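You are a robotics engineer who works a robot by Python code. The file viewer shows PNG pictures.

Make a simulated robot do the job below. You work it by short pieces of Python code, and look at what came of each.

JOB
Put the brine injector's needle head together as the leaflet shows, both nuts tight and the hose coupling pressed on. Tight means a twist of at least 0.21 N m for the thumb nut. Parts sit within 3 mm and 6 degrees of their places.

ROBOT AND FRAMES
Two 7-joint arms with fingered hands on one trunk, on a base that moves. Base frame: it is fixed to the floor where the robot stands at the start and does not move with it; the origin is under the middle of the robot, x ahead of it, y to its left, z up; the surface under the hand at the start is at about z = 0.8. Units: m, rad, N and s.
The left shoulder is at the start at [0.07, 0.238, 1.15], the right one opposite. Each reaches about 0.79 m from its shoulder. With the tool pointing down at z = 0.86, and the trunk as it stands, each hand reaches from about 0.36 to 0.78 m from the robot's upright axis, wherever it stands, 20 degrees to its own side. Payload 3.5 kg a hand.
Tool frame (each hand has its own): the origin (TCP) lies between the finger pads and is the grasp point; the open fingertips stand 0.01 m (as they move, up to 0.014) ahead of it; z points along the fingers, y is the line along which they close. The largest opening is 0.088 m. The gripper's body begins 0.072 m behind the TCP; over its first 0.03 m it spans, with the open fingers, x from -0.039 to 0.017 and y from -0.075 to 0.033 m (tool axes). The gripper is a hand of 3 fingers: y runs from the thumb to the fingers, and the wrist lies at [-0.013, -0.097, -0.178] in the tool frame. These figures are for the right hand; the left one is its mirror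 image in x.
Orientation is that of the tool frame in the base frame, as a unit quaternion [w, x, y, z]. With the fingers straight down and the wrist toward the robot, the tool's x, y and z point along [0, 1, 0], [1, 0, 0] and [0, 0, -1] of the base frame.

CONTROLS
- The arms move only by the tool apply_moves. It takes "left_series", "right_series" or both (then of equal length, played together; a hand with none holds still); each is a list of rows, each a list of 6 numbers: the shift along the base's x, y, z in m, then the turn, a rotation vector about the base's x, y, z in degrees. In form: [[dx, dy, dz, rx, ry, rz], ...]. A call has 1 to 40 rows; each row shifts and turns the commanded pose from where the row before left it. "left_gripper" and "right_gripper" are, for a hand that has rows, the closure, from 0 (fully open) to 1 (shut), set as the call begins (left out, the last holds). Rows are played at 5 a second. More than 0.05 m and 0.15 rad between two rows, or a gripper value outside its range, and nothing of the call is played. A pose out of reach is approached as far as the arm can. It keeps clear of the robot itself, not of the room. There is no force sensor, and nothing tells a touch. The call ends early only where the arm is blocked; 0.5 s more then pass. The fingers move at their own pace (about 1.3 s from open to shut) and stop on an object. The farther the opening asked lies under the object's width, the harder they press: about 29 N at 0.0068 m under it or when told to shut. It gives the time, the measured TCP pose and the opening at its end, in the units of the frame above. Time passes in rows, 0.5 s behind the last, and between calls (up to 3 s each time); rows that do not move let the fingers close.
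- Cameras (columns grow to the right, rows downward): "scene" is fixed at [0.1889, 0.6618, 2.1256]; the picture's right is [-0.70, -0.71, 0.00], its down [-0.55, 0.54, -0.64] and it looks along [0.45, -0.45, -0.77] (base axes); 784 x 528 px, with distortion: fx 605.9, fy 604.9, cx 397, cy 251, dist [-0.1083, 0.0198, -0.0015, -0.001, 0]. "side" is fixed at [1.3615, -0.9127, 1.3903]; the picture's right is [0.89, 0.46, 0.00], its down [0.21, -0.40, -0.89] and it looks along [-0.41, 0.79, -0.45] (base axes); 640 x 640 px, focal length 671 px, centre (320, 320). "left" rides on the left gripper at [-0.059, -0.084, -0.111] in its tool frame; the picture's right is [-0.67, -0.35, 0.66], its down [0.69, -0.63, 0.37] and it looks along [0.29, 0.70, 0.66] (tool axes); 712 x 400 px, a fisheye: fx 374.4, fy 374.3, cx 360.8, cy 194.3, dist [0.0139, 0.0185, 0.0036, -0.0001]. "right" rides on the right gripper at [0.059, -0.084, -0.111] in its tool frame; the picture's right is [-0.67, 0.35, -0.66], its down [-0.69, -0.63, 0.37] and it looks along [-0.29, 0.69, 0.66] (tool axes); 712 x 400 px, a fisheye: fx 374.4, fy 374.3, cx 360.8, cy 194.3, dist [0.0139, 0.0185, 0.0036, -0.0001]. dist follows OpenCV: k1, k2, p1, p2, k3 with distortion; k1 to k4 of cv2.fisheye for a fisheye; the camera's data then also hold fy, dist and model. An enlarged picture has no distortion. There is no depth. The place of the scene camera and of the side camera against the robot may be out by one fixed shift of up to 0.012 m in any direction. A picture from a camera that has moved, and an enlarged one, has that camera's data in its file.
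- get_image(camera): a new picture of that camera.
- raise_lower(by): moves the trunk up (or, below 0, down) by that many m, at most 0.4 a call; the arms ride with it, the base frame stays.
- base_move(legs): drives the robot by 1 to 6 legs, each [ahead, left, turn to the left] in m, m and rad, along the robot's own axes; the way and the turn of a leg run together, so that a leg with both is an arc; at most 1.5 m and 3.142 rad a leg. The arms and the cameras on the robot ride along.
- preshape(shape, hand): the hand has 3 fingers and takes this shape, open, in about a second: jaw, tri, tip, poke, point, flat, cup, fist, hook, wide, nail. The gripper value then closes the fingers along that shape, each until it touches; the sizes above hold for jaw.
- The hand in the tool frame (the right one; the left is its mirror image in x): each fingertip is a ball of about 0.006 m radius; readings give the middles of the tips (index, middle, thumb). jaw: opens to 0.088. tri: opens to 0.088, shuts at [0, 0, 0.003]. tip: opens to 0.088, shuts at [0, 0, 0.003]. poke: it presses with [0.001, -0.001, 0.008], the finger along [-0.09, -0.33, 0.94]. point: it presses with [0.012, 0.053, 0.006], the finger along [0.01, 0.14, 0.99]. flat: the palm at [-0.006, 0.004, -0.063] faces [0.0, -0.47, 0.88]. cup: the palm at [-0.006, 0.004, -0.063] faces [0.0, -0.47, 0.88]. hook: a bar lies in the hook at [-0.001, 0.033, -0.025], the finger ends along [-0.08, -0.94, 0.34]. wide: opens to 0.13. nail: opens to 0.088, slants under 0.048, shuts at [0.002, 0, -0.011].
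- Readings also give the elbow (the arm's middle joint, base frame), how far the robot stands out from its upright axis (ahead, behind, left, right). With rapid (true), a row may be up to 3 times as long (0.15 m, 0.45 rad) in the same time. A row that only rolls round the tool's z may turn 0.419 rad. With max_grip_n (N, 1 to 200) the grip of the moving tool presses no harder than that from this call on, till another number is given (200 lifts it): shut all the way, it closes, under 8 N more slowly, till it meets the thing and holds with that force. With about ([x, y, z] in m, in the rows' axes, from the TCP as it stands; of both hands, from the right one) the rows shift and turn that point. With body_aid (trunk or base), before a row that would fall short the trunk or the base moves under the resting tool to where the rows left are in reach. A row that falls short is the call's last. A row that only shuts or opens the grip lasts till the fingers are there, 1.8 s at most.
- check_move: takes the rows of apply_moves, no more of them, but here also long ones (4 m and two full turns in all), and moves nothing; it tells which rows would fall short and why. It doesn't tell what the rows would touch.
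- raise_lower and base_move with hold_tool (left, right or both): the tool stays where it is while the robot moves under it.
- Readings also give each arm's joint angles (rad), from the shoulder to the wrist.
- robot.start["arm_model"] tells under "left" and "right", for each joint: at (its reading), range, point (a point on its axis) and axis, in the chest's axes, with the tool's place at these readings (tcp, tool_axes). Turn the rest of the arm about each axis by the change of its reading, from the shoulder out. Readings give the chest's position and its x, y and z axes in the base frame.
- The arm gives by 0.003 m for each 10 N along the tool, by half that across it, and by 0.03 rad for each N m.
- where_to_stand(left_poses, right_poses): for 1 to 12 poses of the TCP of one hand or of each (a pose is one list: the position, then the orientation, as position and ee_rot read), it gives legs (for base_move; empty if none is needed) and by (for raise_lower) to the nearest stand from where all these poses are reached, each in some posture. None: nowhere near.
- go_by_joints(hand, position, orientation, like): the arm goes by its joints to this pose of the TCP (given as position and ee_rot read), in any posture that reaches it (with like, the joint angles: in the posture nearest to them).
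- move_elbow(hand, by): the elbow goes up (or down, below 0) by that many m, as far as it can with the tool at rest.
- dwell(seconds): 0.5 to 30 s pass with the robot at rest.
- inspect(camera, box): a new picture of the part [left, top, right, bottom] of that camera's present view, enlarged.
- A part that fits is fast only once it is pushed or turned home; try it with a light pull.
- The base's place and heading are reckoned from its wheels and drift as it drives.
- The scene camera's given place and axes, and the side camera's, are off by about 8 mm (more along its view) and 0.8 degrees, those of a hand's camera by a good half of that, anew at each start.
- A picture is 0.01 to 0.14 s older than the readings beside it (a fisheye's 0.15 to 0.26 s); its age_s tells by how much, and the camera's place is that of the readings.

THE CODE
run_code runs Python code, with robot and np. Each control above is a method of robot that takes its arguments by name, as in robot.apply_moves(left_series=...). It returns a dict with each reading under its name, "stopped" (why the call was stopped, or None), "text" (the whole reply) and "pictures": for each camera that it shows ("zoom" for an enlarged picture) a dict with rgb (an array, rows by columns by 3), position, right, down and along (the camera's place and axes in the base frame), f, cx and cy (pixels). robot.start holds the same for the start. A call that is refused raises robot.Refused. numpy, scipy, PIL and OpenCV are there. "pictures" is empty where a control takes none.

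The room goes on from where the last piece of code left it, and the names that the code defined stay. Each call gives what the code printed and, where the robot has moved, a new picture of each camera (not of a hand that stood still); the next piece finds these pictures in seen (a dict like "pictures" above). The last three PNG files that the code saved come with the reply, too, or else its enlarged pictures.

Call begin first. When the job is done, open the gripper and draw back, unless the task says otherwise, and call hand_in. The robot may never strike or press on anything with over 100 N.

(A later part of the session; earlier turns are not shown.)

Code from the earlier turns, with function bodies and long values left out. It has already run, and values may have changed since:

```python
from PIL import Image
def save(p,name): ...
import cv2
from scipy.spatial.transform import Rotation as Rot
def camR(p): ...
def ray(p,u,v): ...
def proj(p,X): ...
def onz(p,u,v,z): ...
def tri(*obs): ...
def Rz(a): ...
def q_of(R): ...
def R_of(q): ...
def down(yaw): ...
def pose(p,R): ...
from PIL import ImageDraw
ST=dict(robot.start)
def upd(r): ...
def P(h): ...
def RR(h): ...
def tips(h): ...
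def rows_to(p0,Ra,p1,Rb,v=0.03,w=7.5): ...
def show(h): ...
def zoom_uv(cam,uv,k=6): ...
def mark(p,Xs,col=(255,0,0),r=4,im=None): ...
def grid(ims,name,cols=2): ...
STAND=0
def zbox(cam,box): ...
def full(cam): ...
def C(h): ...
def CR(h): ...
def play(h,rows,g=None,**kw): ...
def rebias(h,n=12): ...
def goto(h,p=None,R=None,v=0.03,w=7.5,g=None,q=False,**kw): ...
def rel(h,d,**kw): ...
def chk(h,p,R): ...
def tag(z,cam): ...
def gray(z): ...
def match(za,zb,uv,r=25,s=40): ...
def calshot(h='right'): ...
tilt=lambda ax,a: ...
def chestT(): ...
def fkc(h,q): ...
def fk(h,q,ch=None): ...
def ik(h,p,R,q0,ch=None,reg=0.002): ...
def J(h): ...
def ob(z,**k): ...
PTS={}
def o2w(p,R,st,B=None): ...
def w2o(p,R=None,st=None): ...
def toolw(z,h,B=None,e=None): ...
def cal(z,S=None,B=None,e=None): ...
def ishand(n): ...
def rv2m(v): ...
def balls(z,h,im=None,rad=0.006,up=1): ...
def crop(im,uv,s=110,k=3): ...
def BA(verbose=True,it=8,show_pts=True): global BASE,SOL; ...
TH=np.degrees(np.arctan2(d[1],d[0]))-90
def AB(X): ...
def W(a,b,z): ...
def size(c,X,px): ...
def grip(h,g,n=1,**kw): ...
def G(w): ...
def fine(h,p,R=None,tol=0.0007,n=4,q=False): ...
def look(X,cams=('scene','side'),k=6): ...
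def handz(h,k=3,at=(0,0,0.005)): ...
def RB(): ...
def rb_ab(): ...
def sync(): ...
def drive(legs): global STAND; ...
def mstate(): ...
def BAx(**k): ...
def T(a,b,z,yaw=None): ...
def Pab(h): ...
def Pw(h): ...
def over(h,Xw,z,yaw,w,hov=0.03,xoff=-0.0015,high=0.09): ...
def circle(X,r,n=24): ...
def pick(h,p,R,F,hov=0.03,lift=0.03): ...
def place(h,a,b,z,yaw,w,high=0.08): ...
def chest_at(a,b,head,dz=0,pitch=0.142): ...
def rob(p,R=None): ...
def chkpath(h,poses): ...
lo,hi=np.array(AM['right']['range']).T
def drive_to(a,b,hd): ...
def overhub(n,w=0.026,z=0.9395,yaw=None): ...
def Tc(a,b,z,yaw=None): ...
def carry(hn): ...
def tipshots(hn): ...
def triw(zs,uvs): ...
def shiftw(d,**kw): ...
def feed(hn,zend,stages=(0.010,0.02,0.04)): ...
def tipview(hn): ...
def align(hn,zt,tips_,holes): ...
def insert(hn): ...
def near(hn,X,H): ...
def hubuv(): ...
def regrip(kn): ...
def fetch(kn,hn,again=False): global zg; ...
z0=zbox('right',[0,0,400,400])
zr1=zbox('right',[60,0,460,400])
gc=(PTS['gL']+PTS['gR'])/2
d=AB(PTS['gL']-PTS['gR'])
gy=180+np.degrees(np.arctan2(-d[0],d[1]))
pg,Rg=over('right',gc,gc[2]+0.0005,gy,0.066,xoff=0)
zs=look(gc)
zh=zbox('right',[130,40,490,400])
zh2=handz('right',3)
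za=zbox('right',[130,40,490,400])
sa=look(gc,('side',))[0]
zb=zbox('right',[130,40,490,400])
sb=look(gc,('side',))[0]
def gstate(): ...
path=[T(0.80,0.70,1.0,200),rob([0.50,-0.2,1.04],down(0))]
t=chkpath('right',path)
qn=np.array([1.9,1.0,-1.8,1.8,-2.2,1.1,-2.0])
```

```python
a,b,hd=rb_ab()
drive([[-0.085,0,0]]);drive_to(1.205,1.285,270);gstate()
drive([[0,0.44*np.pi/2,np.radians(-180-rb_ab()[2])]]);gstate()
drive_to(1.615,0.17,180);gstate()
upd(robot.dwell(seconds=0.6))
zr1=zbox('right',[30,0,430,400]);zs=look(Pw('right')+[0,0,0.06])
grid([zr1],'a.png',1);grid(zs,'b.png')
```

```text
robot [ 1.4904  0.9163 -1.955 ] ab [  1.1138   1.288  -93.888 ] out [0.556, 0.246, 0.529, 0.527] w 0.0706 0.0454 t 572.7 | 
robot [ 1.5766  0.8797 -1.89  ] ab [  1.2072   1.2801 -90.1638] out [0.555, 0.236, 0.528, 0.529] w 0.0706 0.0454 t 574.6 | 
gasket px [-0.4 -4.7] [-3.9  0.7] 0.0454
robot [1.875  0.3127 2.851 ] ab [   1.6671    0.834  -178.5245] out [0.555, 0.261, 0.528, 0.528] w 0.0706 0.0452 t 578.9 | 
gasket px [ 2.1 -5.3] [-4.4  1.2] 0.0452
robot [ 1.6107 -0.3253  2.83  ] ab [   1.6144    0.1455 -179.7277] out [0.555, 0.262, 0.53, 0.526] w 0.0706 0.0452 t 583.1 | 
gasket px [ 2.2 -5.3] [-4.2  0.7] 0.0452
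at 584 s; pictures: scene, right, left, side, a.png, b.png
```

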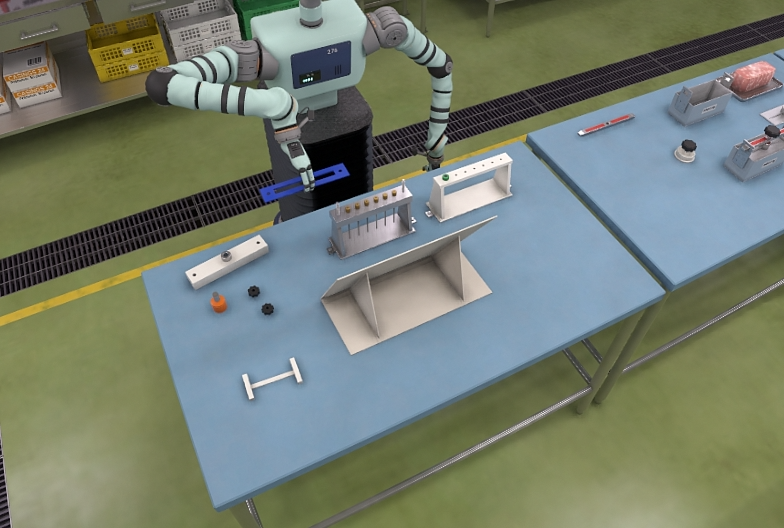

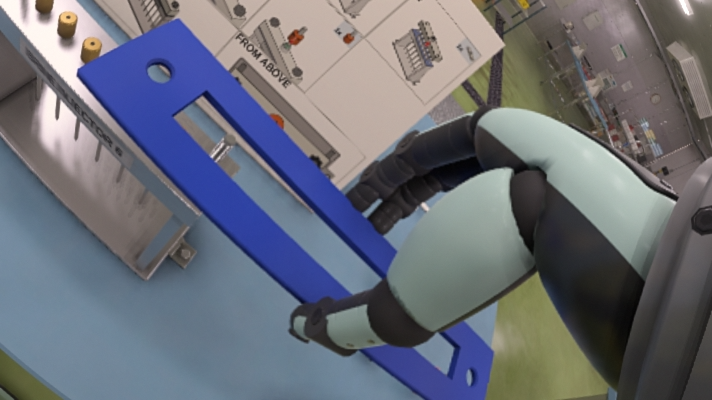

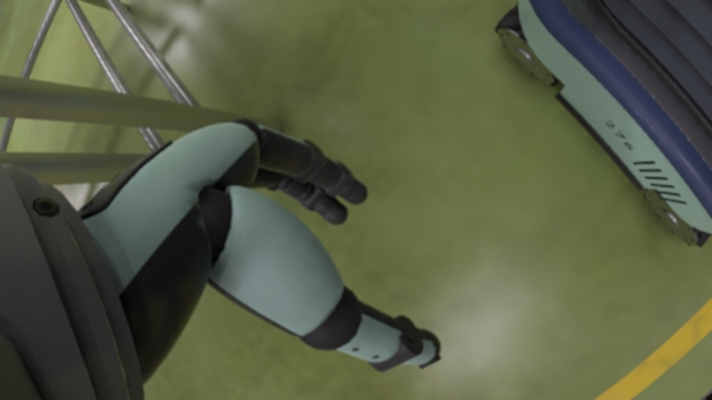

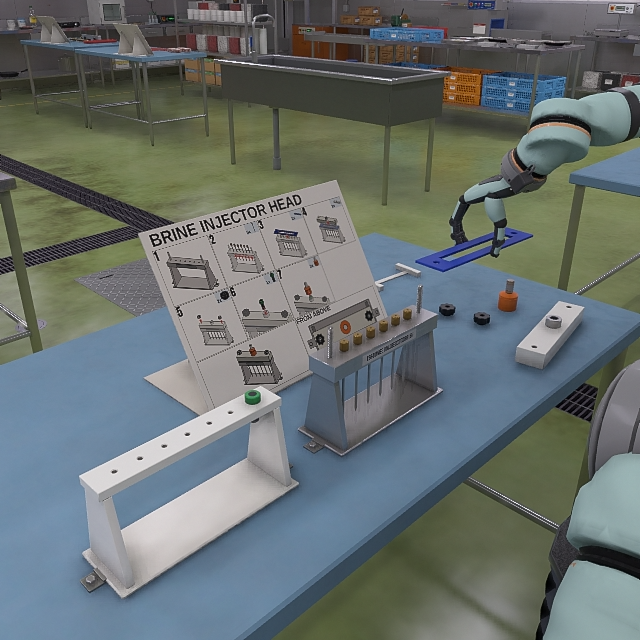

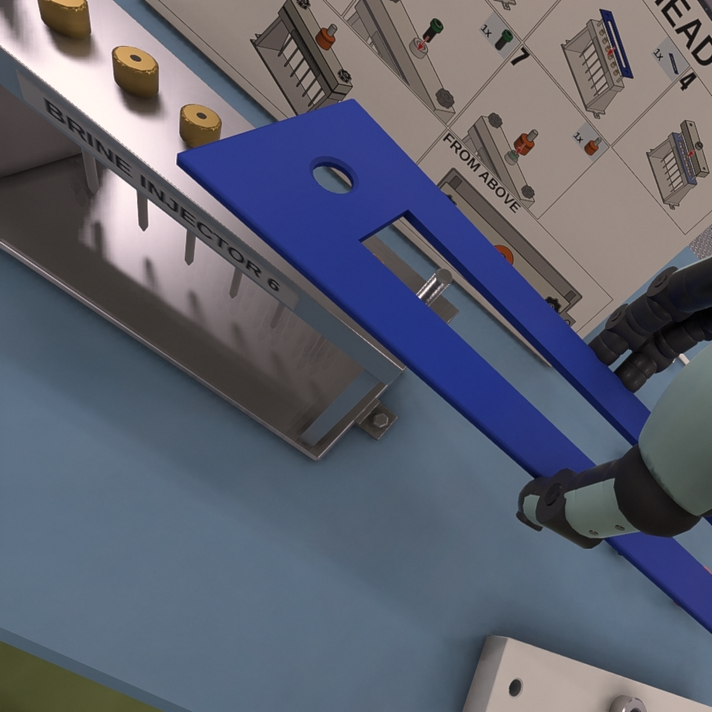

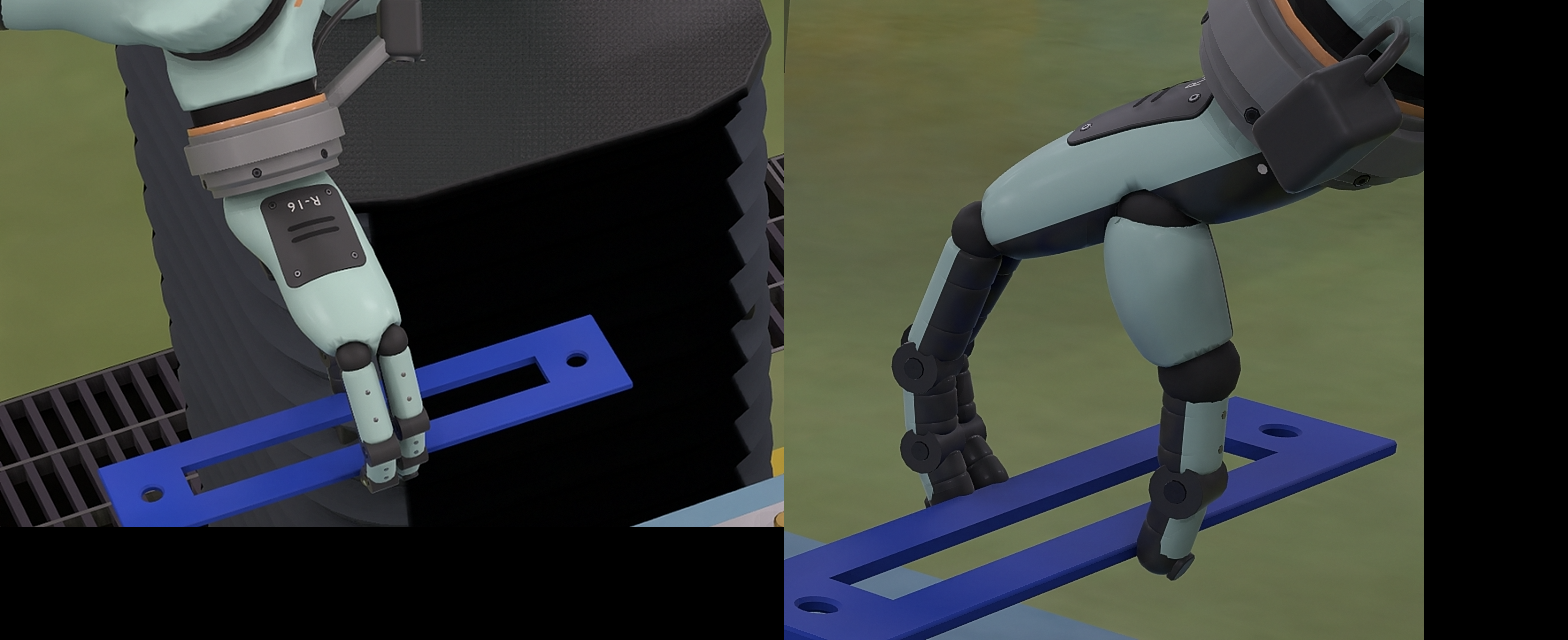

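```python
ob(zs[0],sB=(297,273),sA=(355,255),sC=(329,192),sD=(272,204));ob(zs[1],sA=(302,127),sC=(410,97));ob(zr1,tL=(444,275),m2R=(516,687))
BAx(verbose=False);print(rb_ab())
XL,e1=triw(zs,[(152,493),(497,430)]);XR,e2=triw(zs,[(577,359),(33,604)]);print(AB(XL),AB(XR),e1,e2,np.linalg.norm(XL-XR))
def Rwn(): return o2w(P('right'),RR('right'),STAND)[1]
def correct(XL,XR,zc,v=0.01,dz_tilt=0.0,gain=1.0,fine_=True):
    # rigid move that brings the two hole centres over the studs, their middle at height zc
    tL=np.r_[PTS['tL'][:2],zc+dz_tilt/2];tR=np.r_[PTS['tR'][:2],zc-dz_tilt/2]
    u=(XL-XR)/np.linalg.norm(XL-XR);w=(tL-tR)/np.linalg.norm(tL-tR);ax=np.cross(u,w)*gain
    Q=Rot.from_rotvec(ax);m=(XL+XR)/2;pw=Pw('right');pn=(tL+tR)/2+Q.apply(pw-m)
    p,R=w2o(pn,Q*Rwn());d=p-P('right');dR=R*RR('right').inv()
    print('shift',np.round(AB(pn-pw)*1e3,1),'turn',np.round(AB(np.degrees(ax)),2))
    goto('right',C('right')+d,dR*CR('right'),v=v,w=2,q=True)
    if fine_: fine('right',p,R,tol=0.0008,n=3)
    upd(robot.dwell(seconds=0.5))
def studview(zc,s=70,k=3):
    out={};ims=[]
    for c in('scene','side'):
        for n in('tL','tR'):
            X=np.r_[PTS[n][:2],zc];z=look(X,(c,))[0];uv=proj(cal(z),X);z['off']=np.array([int(uv[0])-s,int(uv[1])-s]);z['k']=k
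            im=Image.fromarray(np.asarray(z['rgb']).astype('uint8')).crop((*z['off'],*(z['off']+2*s))).resize((2*s*k,2*s*k),Image.LANCZOS)
            u,v=(uv-z['off']+0.5)*k-0.5;d=ImageDraw.Draw(im);d.ellipse([u-2,v-2,u+2,v+2],fill=(255,0,0))
            out[c,n]=z;ims.append(im)
    grid([ims[0],ims[2],ims[1],ims[3]],'a.png',2);return out   # rows: tL,tR ; columns: scene, side
def holes(sv,L,R,w=420):
    res=[]
    for n,uvs,row in(('tL',L,0),('tR',R,1)):
        zz=[sv['scene',n],sv['side',n]]
        X,e=triw(zz,[z['off']+(np.array(uv)-[w*j,w*row]+0.5)/z['k']-0.5 for j,(z,uv) in enumerate(zip(zz,uvs))]);res.append(X)
        print(n,'hole - stud top mm',np.round(AB(X-PTS[n])*1e3,1),e)
    return res
correct(XL,XR,1.02,v=0.02,fine_=False)
rel('right',[0,0,-0.024],v=0.006);upd(robot.dwell(seconds=0.5))
sv=studview(0.996)
```

```text
rms px 0.5299237152053435 pose rms [0.4001 0.3096 0.3554 0.811  0.5948 1.1225]
  out right 7 n2 [460. 492.] [1.2706 2.389 ]
  out side 15 sA [321. 261.] [ 1.1063 -3.4197]
BASE 6 [-31.3518 -28.2506 -12.0555] sd [2.  1.4 2.9]
BASE 7 [-32.4743 -23.4075 -11.0709] sd [1.7 1.6 2.9]
BASE 11 [-76.6379  -3.7717 -27.0019] sd [1.2 1.4 1.8]
BASE 15 [-36.314  -29.195    6.3653] sd [1.5 1.6 2.5]
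BASE 19 [-53.7034  -6.0135 -24.7896] sd [2.  2.2 4.5]
[  1.5839   0.1592 178.4768]
[1.0967 0.4736 1.0387] [1.0892 0.2779 1.0423] [0.0003, 0.0003] [0.0002, 0.0002] 0.19585516370014133
shift [ -51.5 -162.8  -20.5] turn [1.04 0.   2.22]
right at [ 1.1038 -0.1212  0.9961] err mm [ 0.3 -0.9 -0.9] deg [-0.02 -0.28  0.06] w 0.045
at 589 s; pictures: scene, right, side, a.png
```

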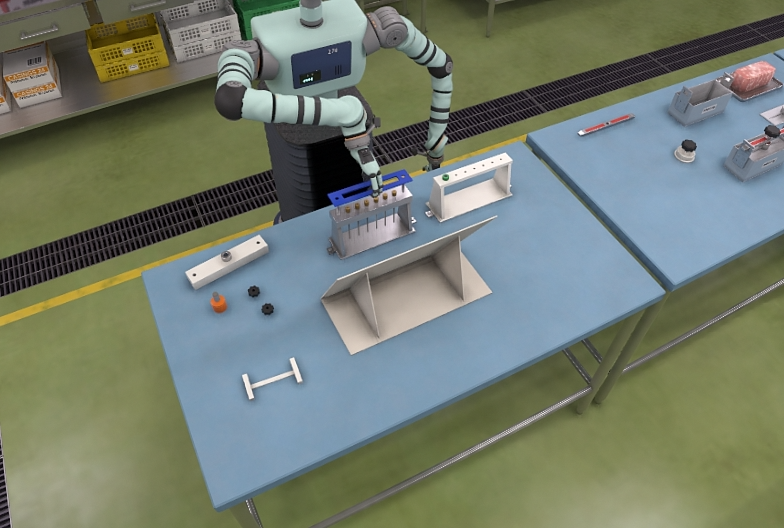

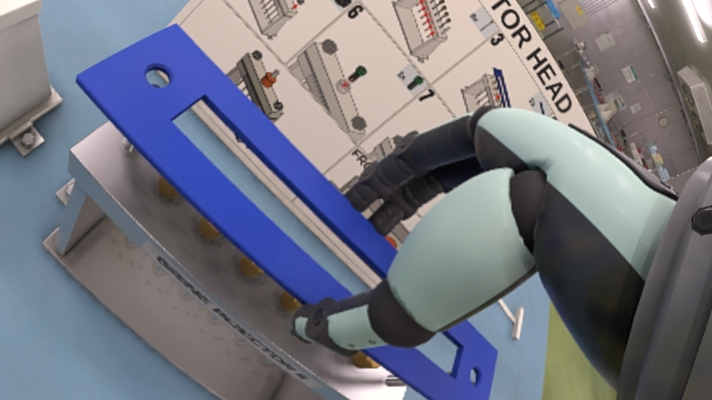

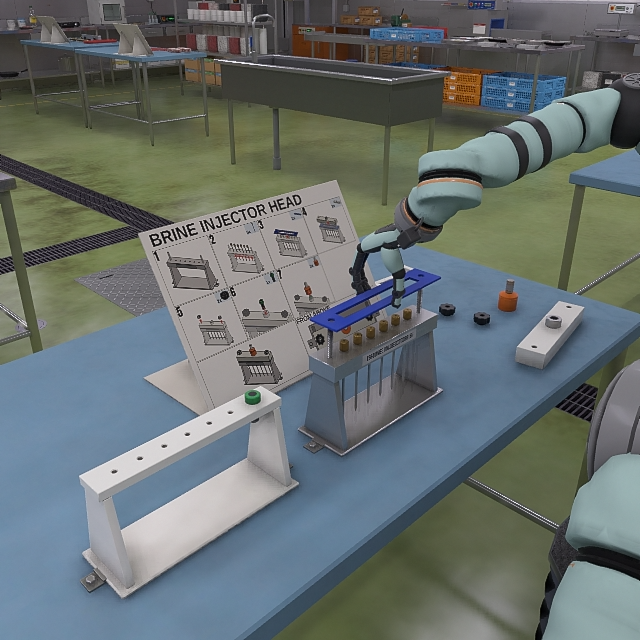

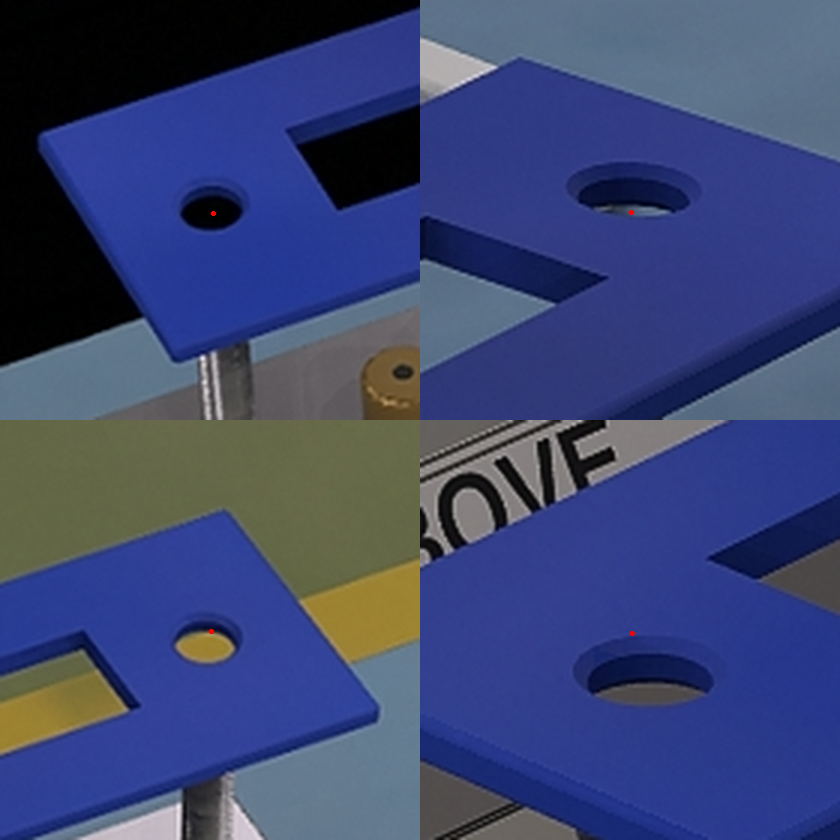

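```python
XL,XR=holes(sv,[(212,204),(634,189)],[(208,636),(649,671)])
correct(XL,XR,0.981+0.004+0.003,v=0.004)
sv=studview(0.988);gstate()
```

```text
tL hole - stud top mm [-0.1  0.2 16.4] [0.0001, 0.0001]
tR hole - stud top mm [ 1.7 -0.2 12.2] [0.0001, 0.0001]
shift [-0.8  0.  -7.8] turn [-1.31 -0.   -0.54]
fine right [ 0.8  0.4 -0.1] iters 2
gasket px [ 5.9 -5. ] [-5.2  4. ] 0.0451
at 592 s; pictures: scene, right, side, a.png
```

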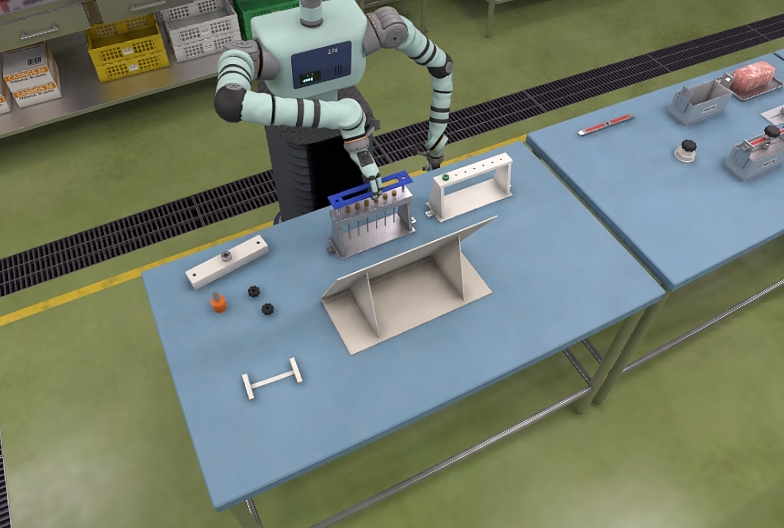

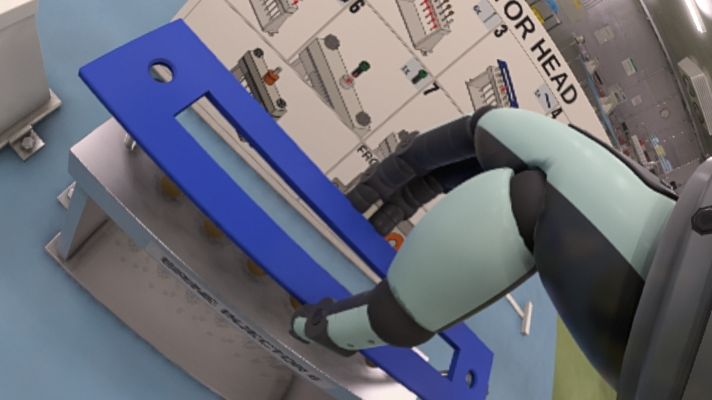

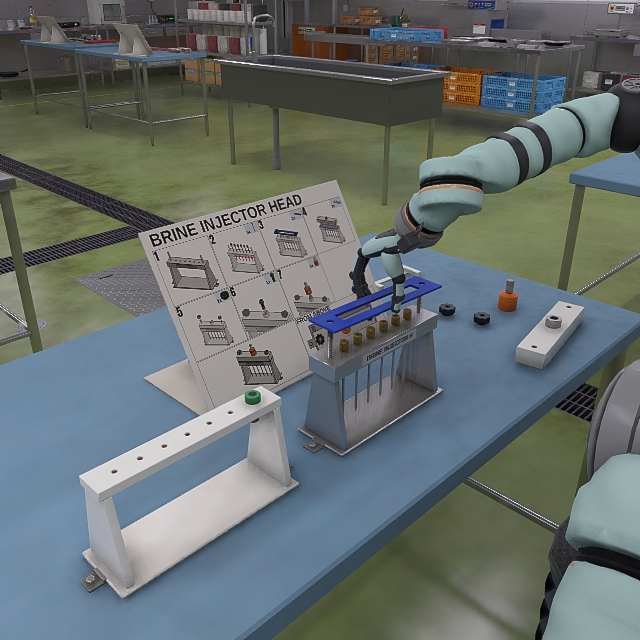

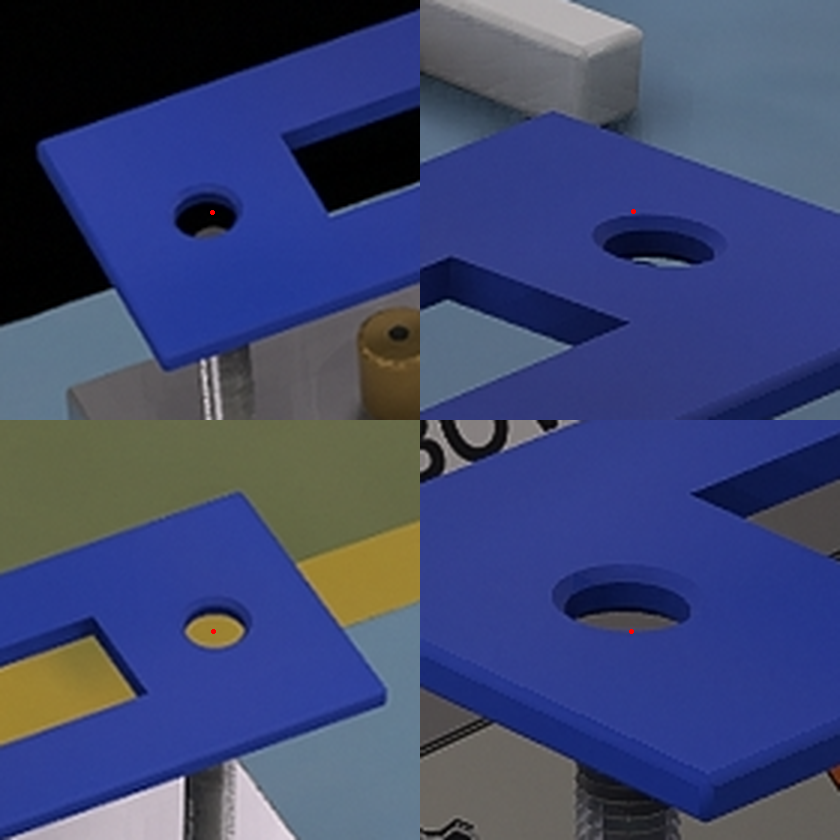

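```python
def blue(z):
    a=np.asarray(z['rgb']).astype(np.float32);return np.clip((a[...,2]-np.maximum(a[...,0],a[...,1]))/(a[...,2]+12),0.25,0.55)
def mt(a,b,uv,r,s):
    u,v=int(round(uv[0])),int(round(uv[1]));T_=a[v-r:v+r+1,u-r:u+r+1];u0,v0=max(u-r-s,0),max(v-r-s,0);I=b[v0:v+r+s+1,u0:u+r+s+1]
    M=cv2.matchTemplate(I,T_,cv2.TM_CCOEFF_NORMED);j,i=np.unravel_index(M.argmax(),M.shape)
    sub=lambda a,b,c:0.5*(a-c)/(a-2*b+c)
    du=sub(M[j,i-1],M[j,i],M[j,i+1]) if 0<i<M.shape[1]-1 else 0; dv=sub(M[j-1,i],M[j,i],M[j+1,i]) if 0<j<M.shape[0]-1 else 0
    return np.array([u0+i+r+du-u,v0+j+r+dv-v]),float(M.max())
def setref(sv,L,R,zc,feat,rs,w=420):
    ref={'zc':zc,'feat':feat,'rs':rs}
    for n,uvs,row in(('tL',L,0),('tR',R,1)):
        for j,c in enumerate(('scene','side')):
            z=sv[c,n];ref[c,n]=(z,z['off']+(np.array(uvs[j])-[w*j,w*row]+0.5)/z['k']-0.5)
    return ref
def track(ref,q=False):
    res=[];txt=''
    for n in('tL','tR'):
        zz=[];uu=[];sc=[]
        for c in('scene','side'):
            z0,uv=ref[c,n];z=look(np.r_[PTS[n][:2],ref['zc']],(c,))[0]
            d,m=mt(ref['feat'](z0),ref['feat'](z),uv,ref['rs'][c],60);zz.append(z);uu.append(uv+d);sc.append(round(m,2))
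        X,e=triw(zz,uu);res.append(X);txt+=' %s %s e%.1f %s'%(n,np.round(AB(X-PTS[n])*1e3,1),e[0]*1e3,sc)
    if not q: print(txt)
    return res
XL,XR=holes(sv,[(206,211),(660,241)],[(217,621),(628,598)])
gref=setref(sv,[(206,211),(660,241)],[(217,621),(628,598)],0.988,blue,{'scene':45,'side':60})
for i in range(5):
    track(gref);upd(robot.dwell(seconds=0.7))
print(ST['right_width'],ST['right_fingertips'])
```

```text
tL hole - stud top mm [2.7 0.2 4.4] [0.0001, 0.0001]
tR hole - stud top mm [-0.6 -0.   9.2] [0.0001, 0.0001]
 tL [2.7 0.2 4.4] e0.1 [1.0, 1.0] tR [-0.6 -0.   9.2] e0.1 [1.0, 1.0]
 tL [0.7 0.2 5.9] e0.1 [0.98, 0.98] tR [0.8 0.2 7.7] e0.1 [0.98, 0.96]
 tL [-0.5  0.3  6.6] e0.0 [0.98, 0.96] tR [1.6 0.1 7.2] e0.2 [0.99, 0.93]
 tL [ 1.6 -0.2  6.6] e0.2 [0.98, 0.97] tR [-0.4 -0.6  6.9] e0.2 [0.99, 0.94]
 tL [ 1.6 -0.2  6.6] e0.2 [0.98, 0.97] tR [-0.3 -0.6  6.9] e0.2 [0.99, 0.95]
0.0451 [[0.008, 0.0261, 0.0038], [-0.0076, 0.0261, 0.0031], [0.0018, -0.0321, 0.0036]]
at 595 s; pictures: scene, side, 812_zoom.png, 813_zoom.png, 814_zoom.png
```

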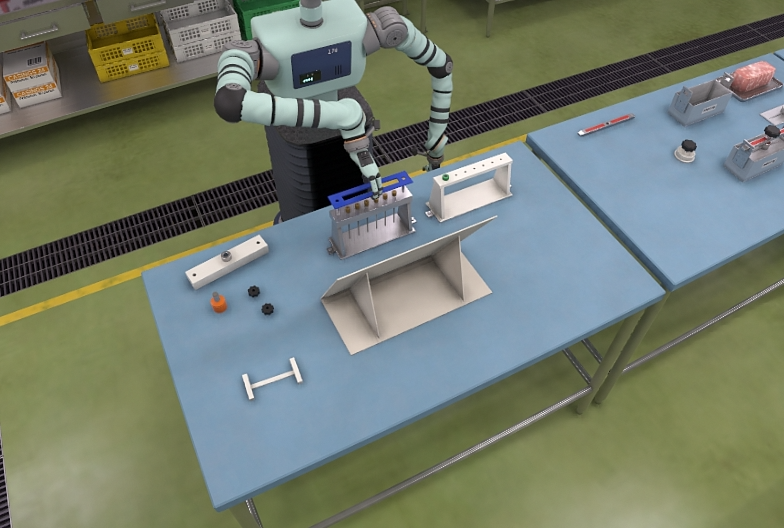

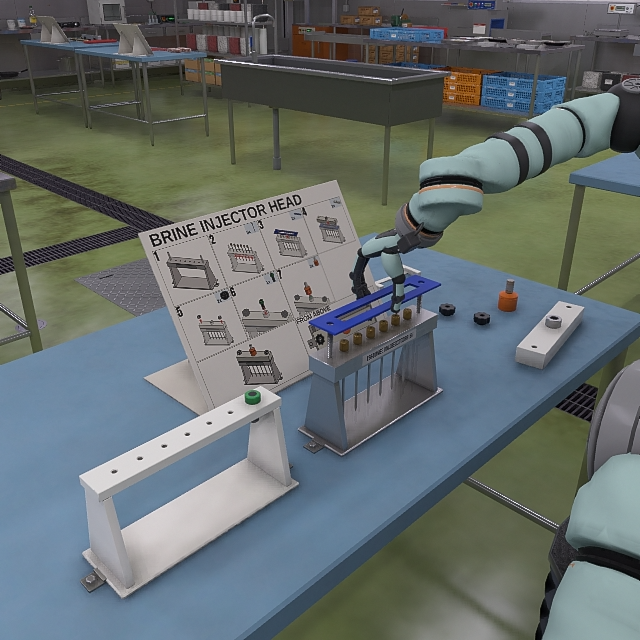

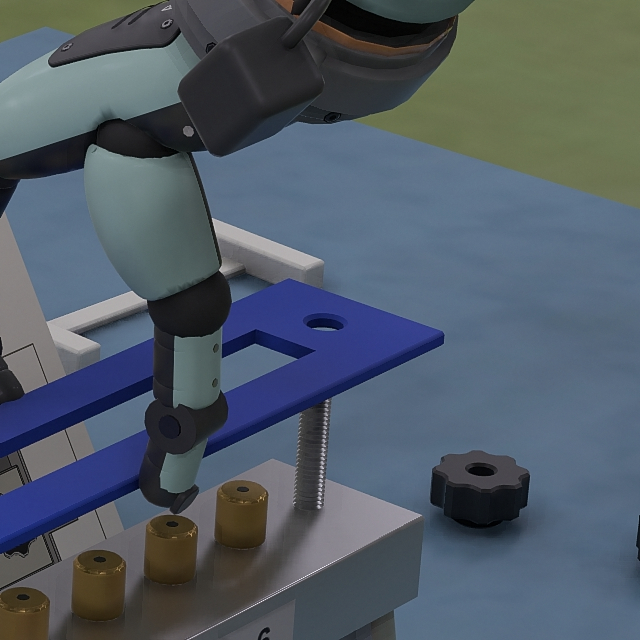

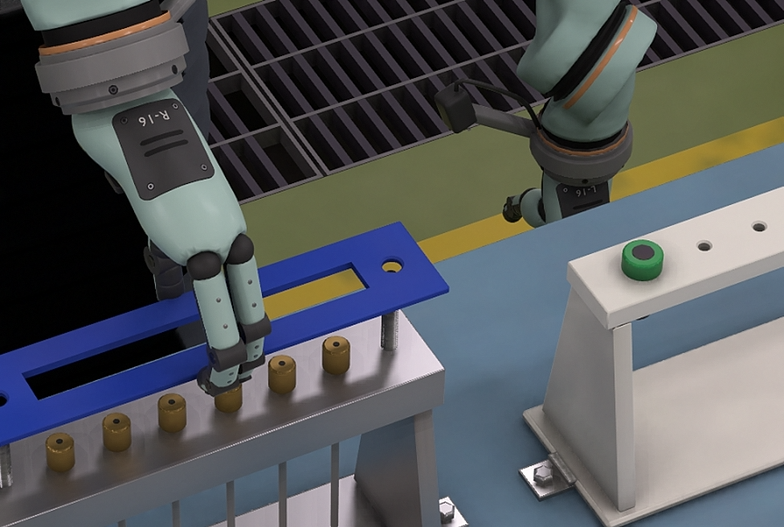

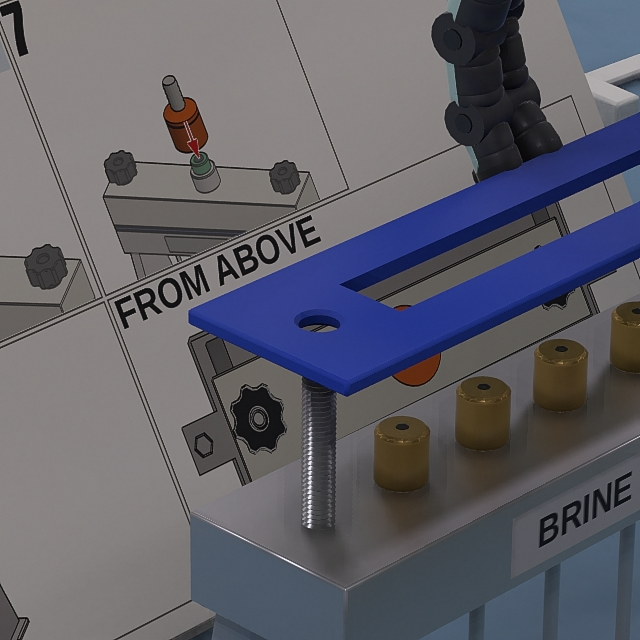

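```python
XL,XR=track(gref)
for i in range(5):
    m=(XL+XR)/2-(PTS['tL']+PTS['tR'])/2
    if m[2]<-0.004: break
    shiftw(np.r_[-0.7*m[:2],-0.003],v=0.003)
    XL,XR=track(gref)
    if abs(XL[2]-XR[2])>0.007: print('one end hangs');break
sv=studview(0.978)
```

```text
tL [ 1.6 -0.2  6.6] e0.2 [0.98, 0.97] tR [-0.3 -0.6  6.9] e0.2 [0.99, 0.94]
 tL [1.6 0.1 3.5] e0.3 [0.98, 0.97] tR [-0.4 -0.4  3.8] e0.3 [0.99, 0.94]
 tL [1.2 0.3 2.6] e0.6 [0.96, 0.93] tR [-1.3 -0.5 -0.6] e0.7 [0.96, 0.75]
 tL [ 1.3  0.1 -2.1] e0.3 [0.93, 0.85] tR [-1.3 -0.1 -2.1] e0.4 [0.95, 0.74]
 tL [ 1.5  0.2 -2.6] e0.8 [0.92, 0.81] tR [-1.4 -0.  -5.8] e0.9 [0.91, 0.44]
at 598 s; pictures: scene, right, side, a.png
```

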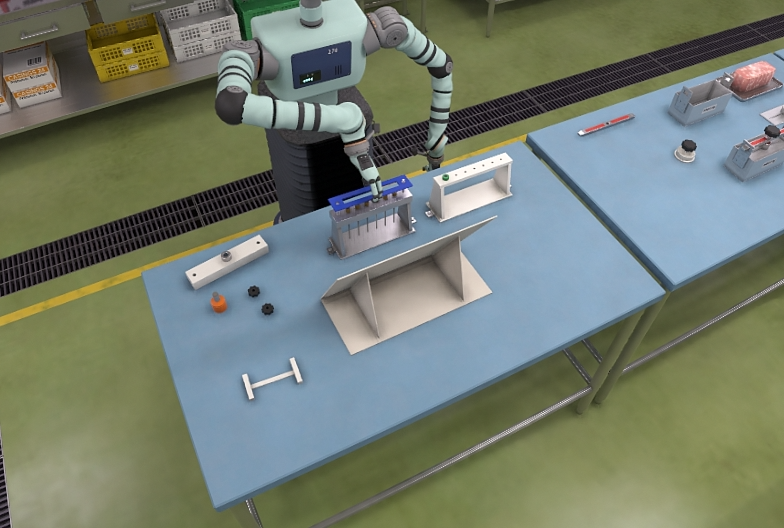

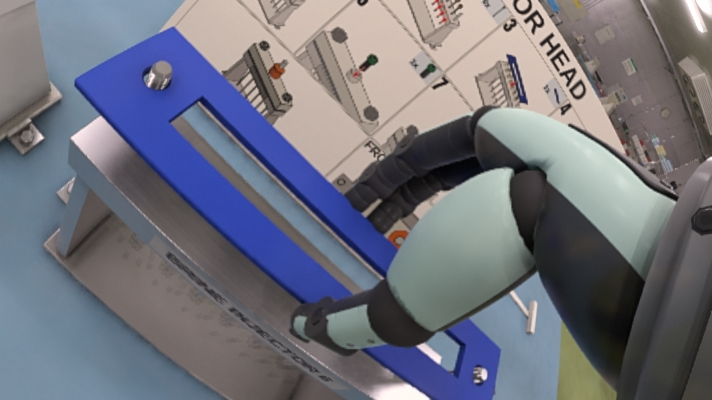

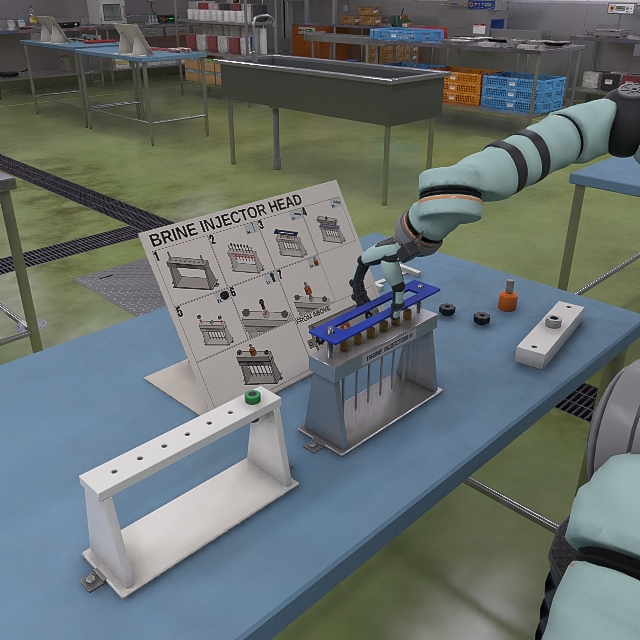

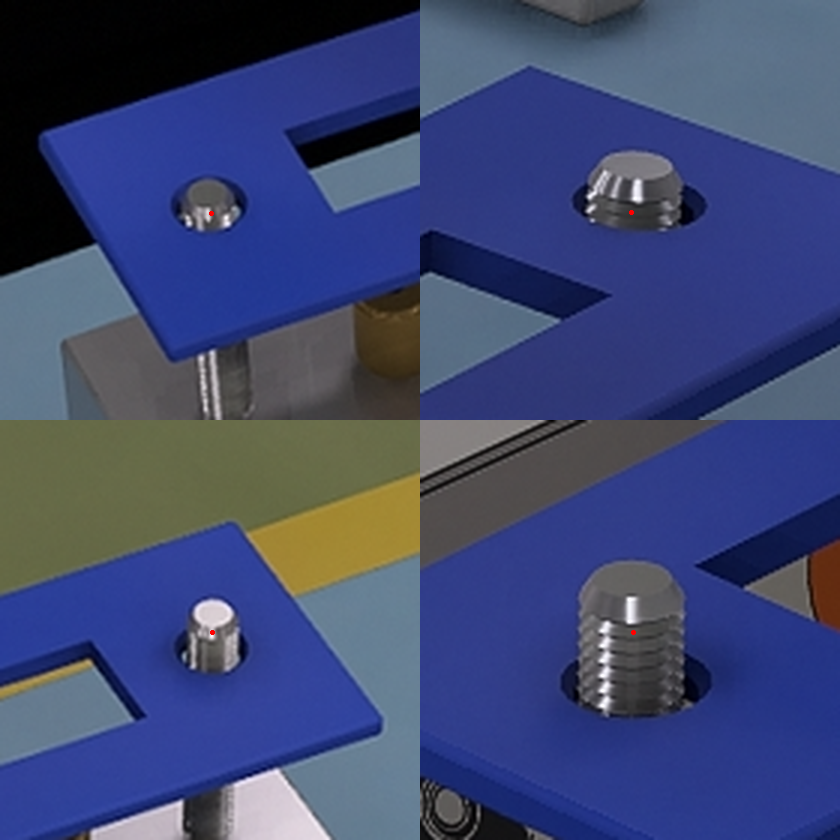

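```python
print(P('right'))
def gstate():
    z=zbox('right',[130,40,490,400]);a,b=blue(zb),blue(z)
    print('z %.4f'%P('right')[2],'gasket px',np.round(mt(a,b,(190,140),50,40)[0],1),np.round(mt(a,b,(640,600),40,30)[0],1),ST['right_width']);return z
xy=P('right')[:2].copy();gstate()
for d in(0.008,0.008,0.008,0.006):
    e=np.clip(xy-P('right')[:2],-0.002,0.002)*0.5
    rel('right',[e[0],e[1],-d],v=0.003,q=True);z=gstate()
zs=look(W(1.04,0.213,0.945),k=5);grid(zs,'a.png')
```

```text
[ 1.1038 -0.1215  0.9783]
z 0.9783 gasket px [-4.5  5.2] [ 6.8 -2.8] 0.0451
z 0.9680 gasket px [-3.7  3.1] [ 4.5 -1.9] 0.045
z 0.9610 gasket px [-5.6  7.1] [ 9.6 -2.5] 0.045
z 0.9531 gasket px [-9.8 24.9] [30.  -2.8] 0.045
z 0.9465 gasket px [-5.4 15.8] [21.4 -4. ] 0.044
at 602 s; pictures: scene, right, side, a.png
```

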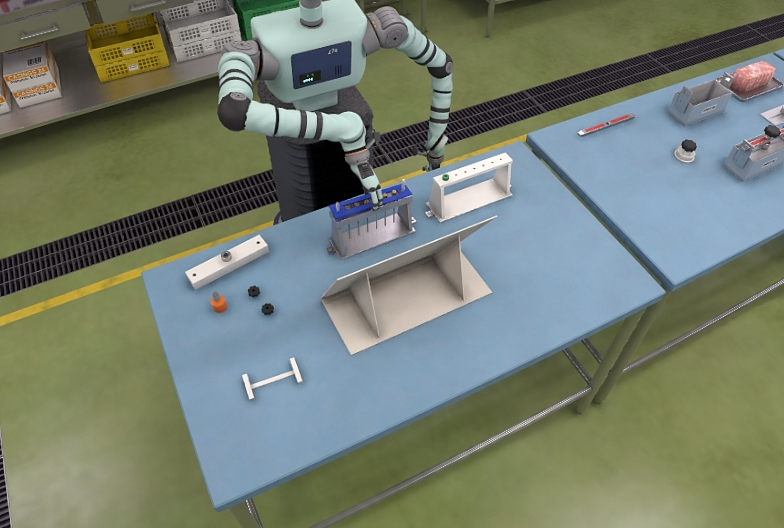

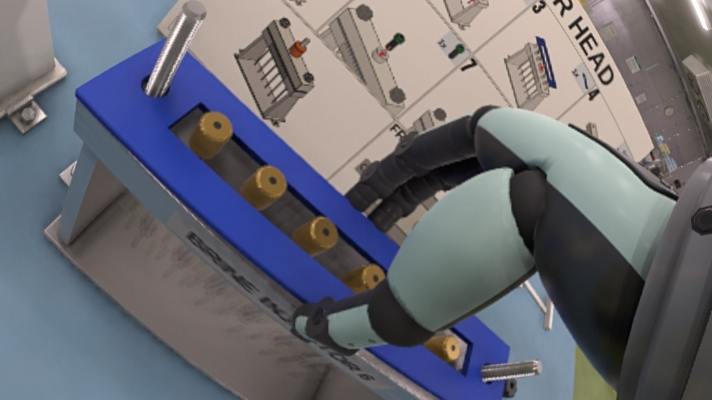

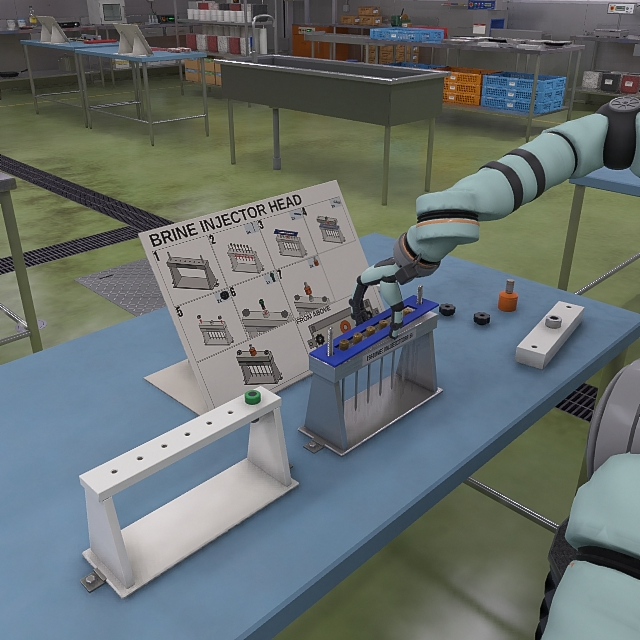

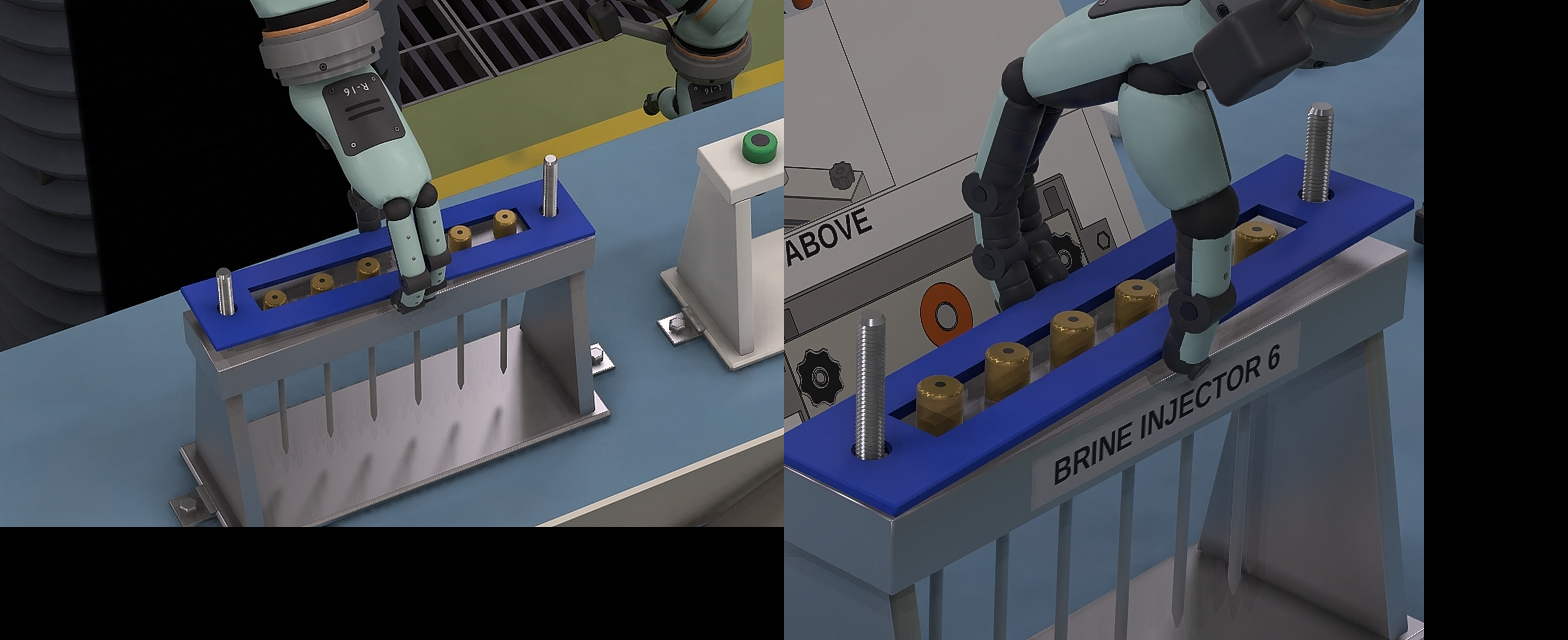

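```python
rel('right',[0,0,-0.0035],v=0.002,q=True);gstate()
grip('right',G(0.066),3)
rel('right',[0,0,0.02],v=0.006,q=True);rel('right',[0,0,0.07],v=0.02,q=True)
zs=look(W(1.04,0.213,0.945),k=5);zh=zbox('right',[60,0,460,400])
cs_=[PTS['tL']*[1,1,0]+[0,0,0.9405]+W(sa*0.025,0.0165,0) for sa in(-1,1)]+[PTS['tR']*[1,1,0]+[0,0,0.9405]+W(sa*0.025,-0.0165,0) for sa in(-1,1)]
grid([mark(cal(z),cs_,r=3) for z in zs],'a.png');save(zh,'b.png')
```

```text
z 0.9430 gasket px [-0.6  8. ] [17.2 -2.7] 0.0439
right g 0.2499999999999999 w 0.0666 [[0.0082, 0.0393, 0.0042], [-0.0079, 0.0389, 0.0044], [0.0003, -0.0395, 0.002]]
at 607 s; pictures: scene, right, side, a.png, b.png
```

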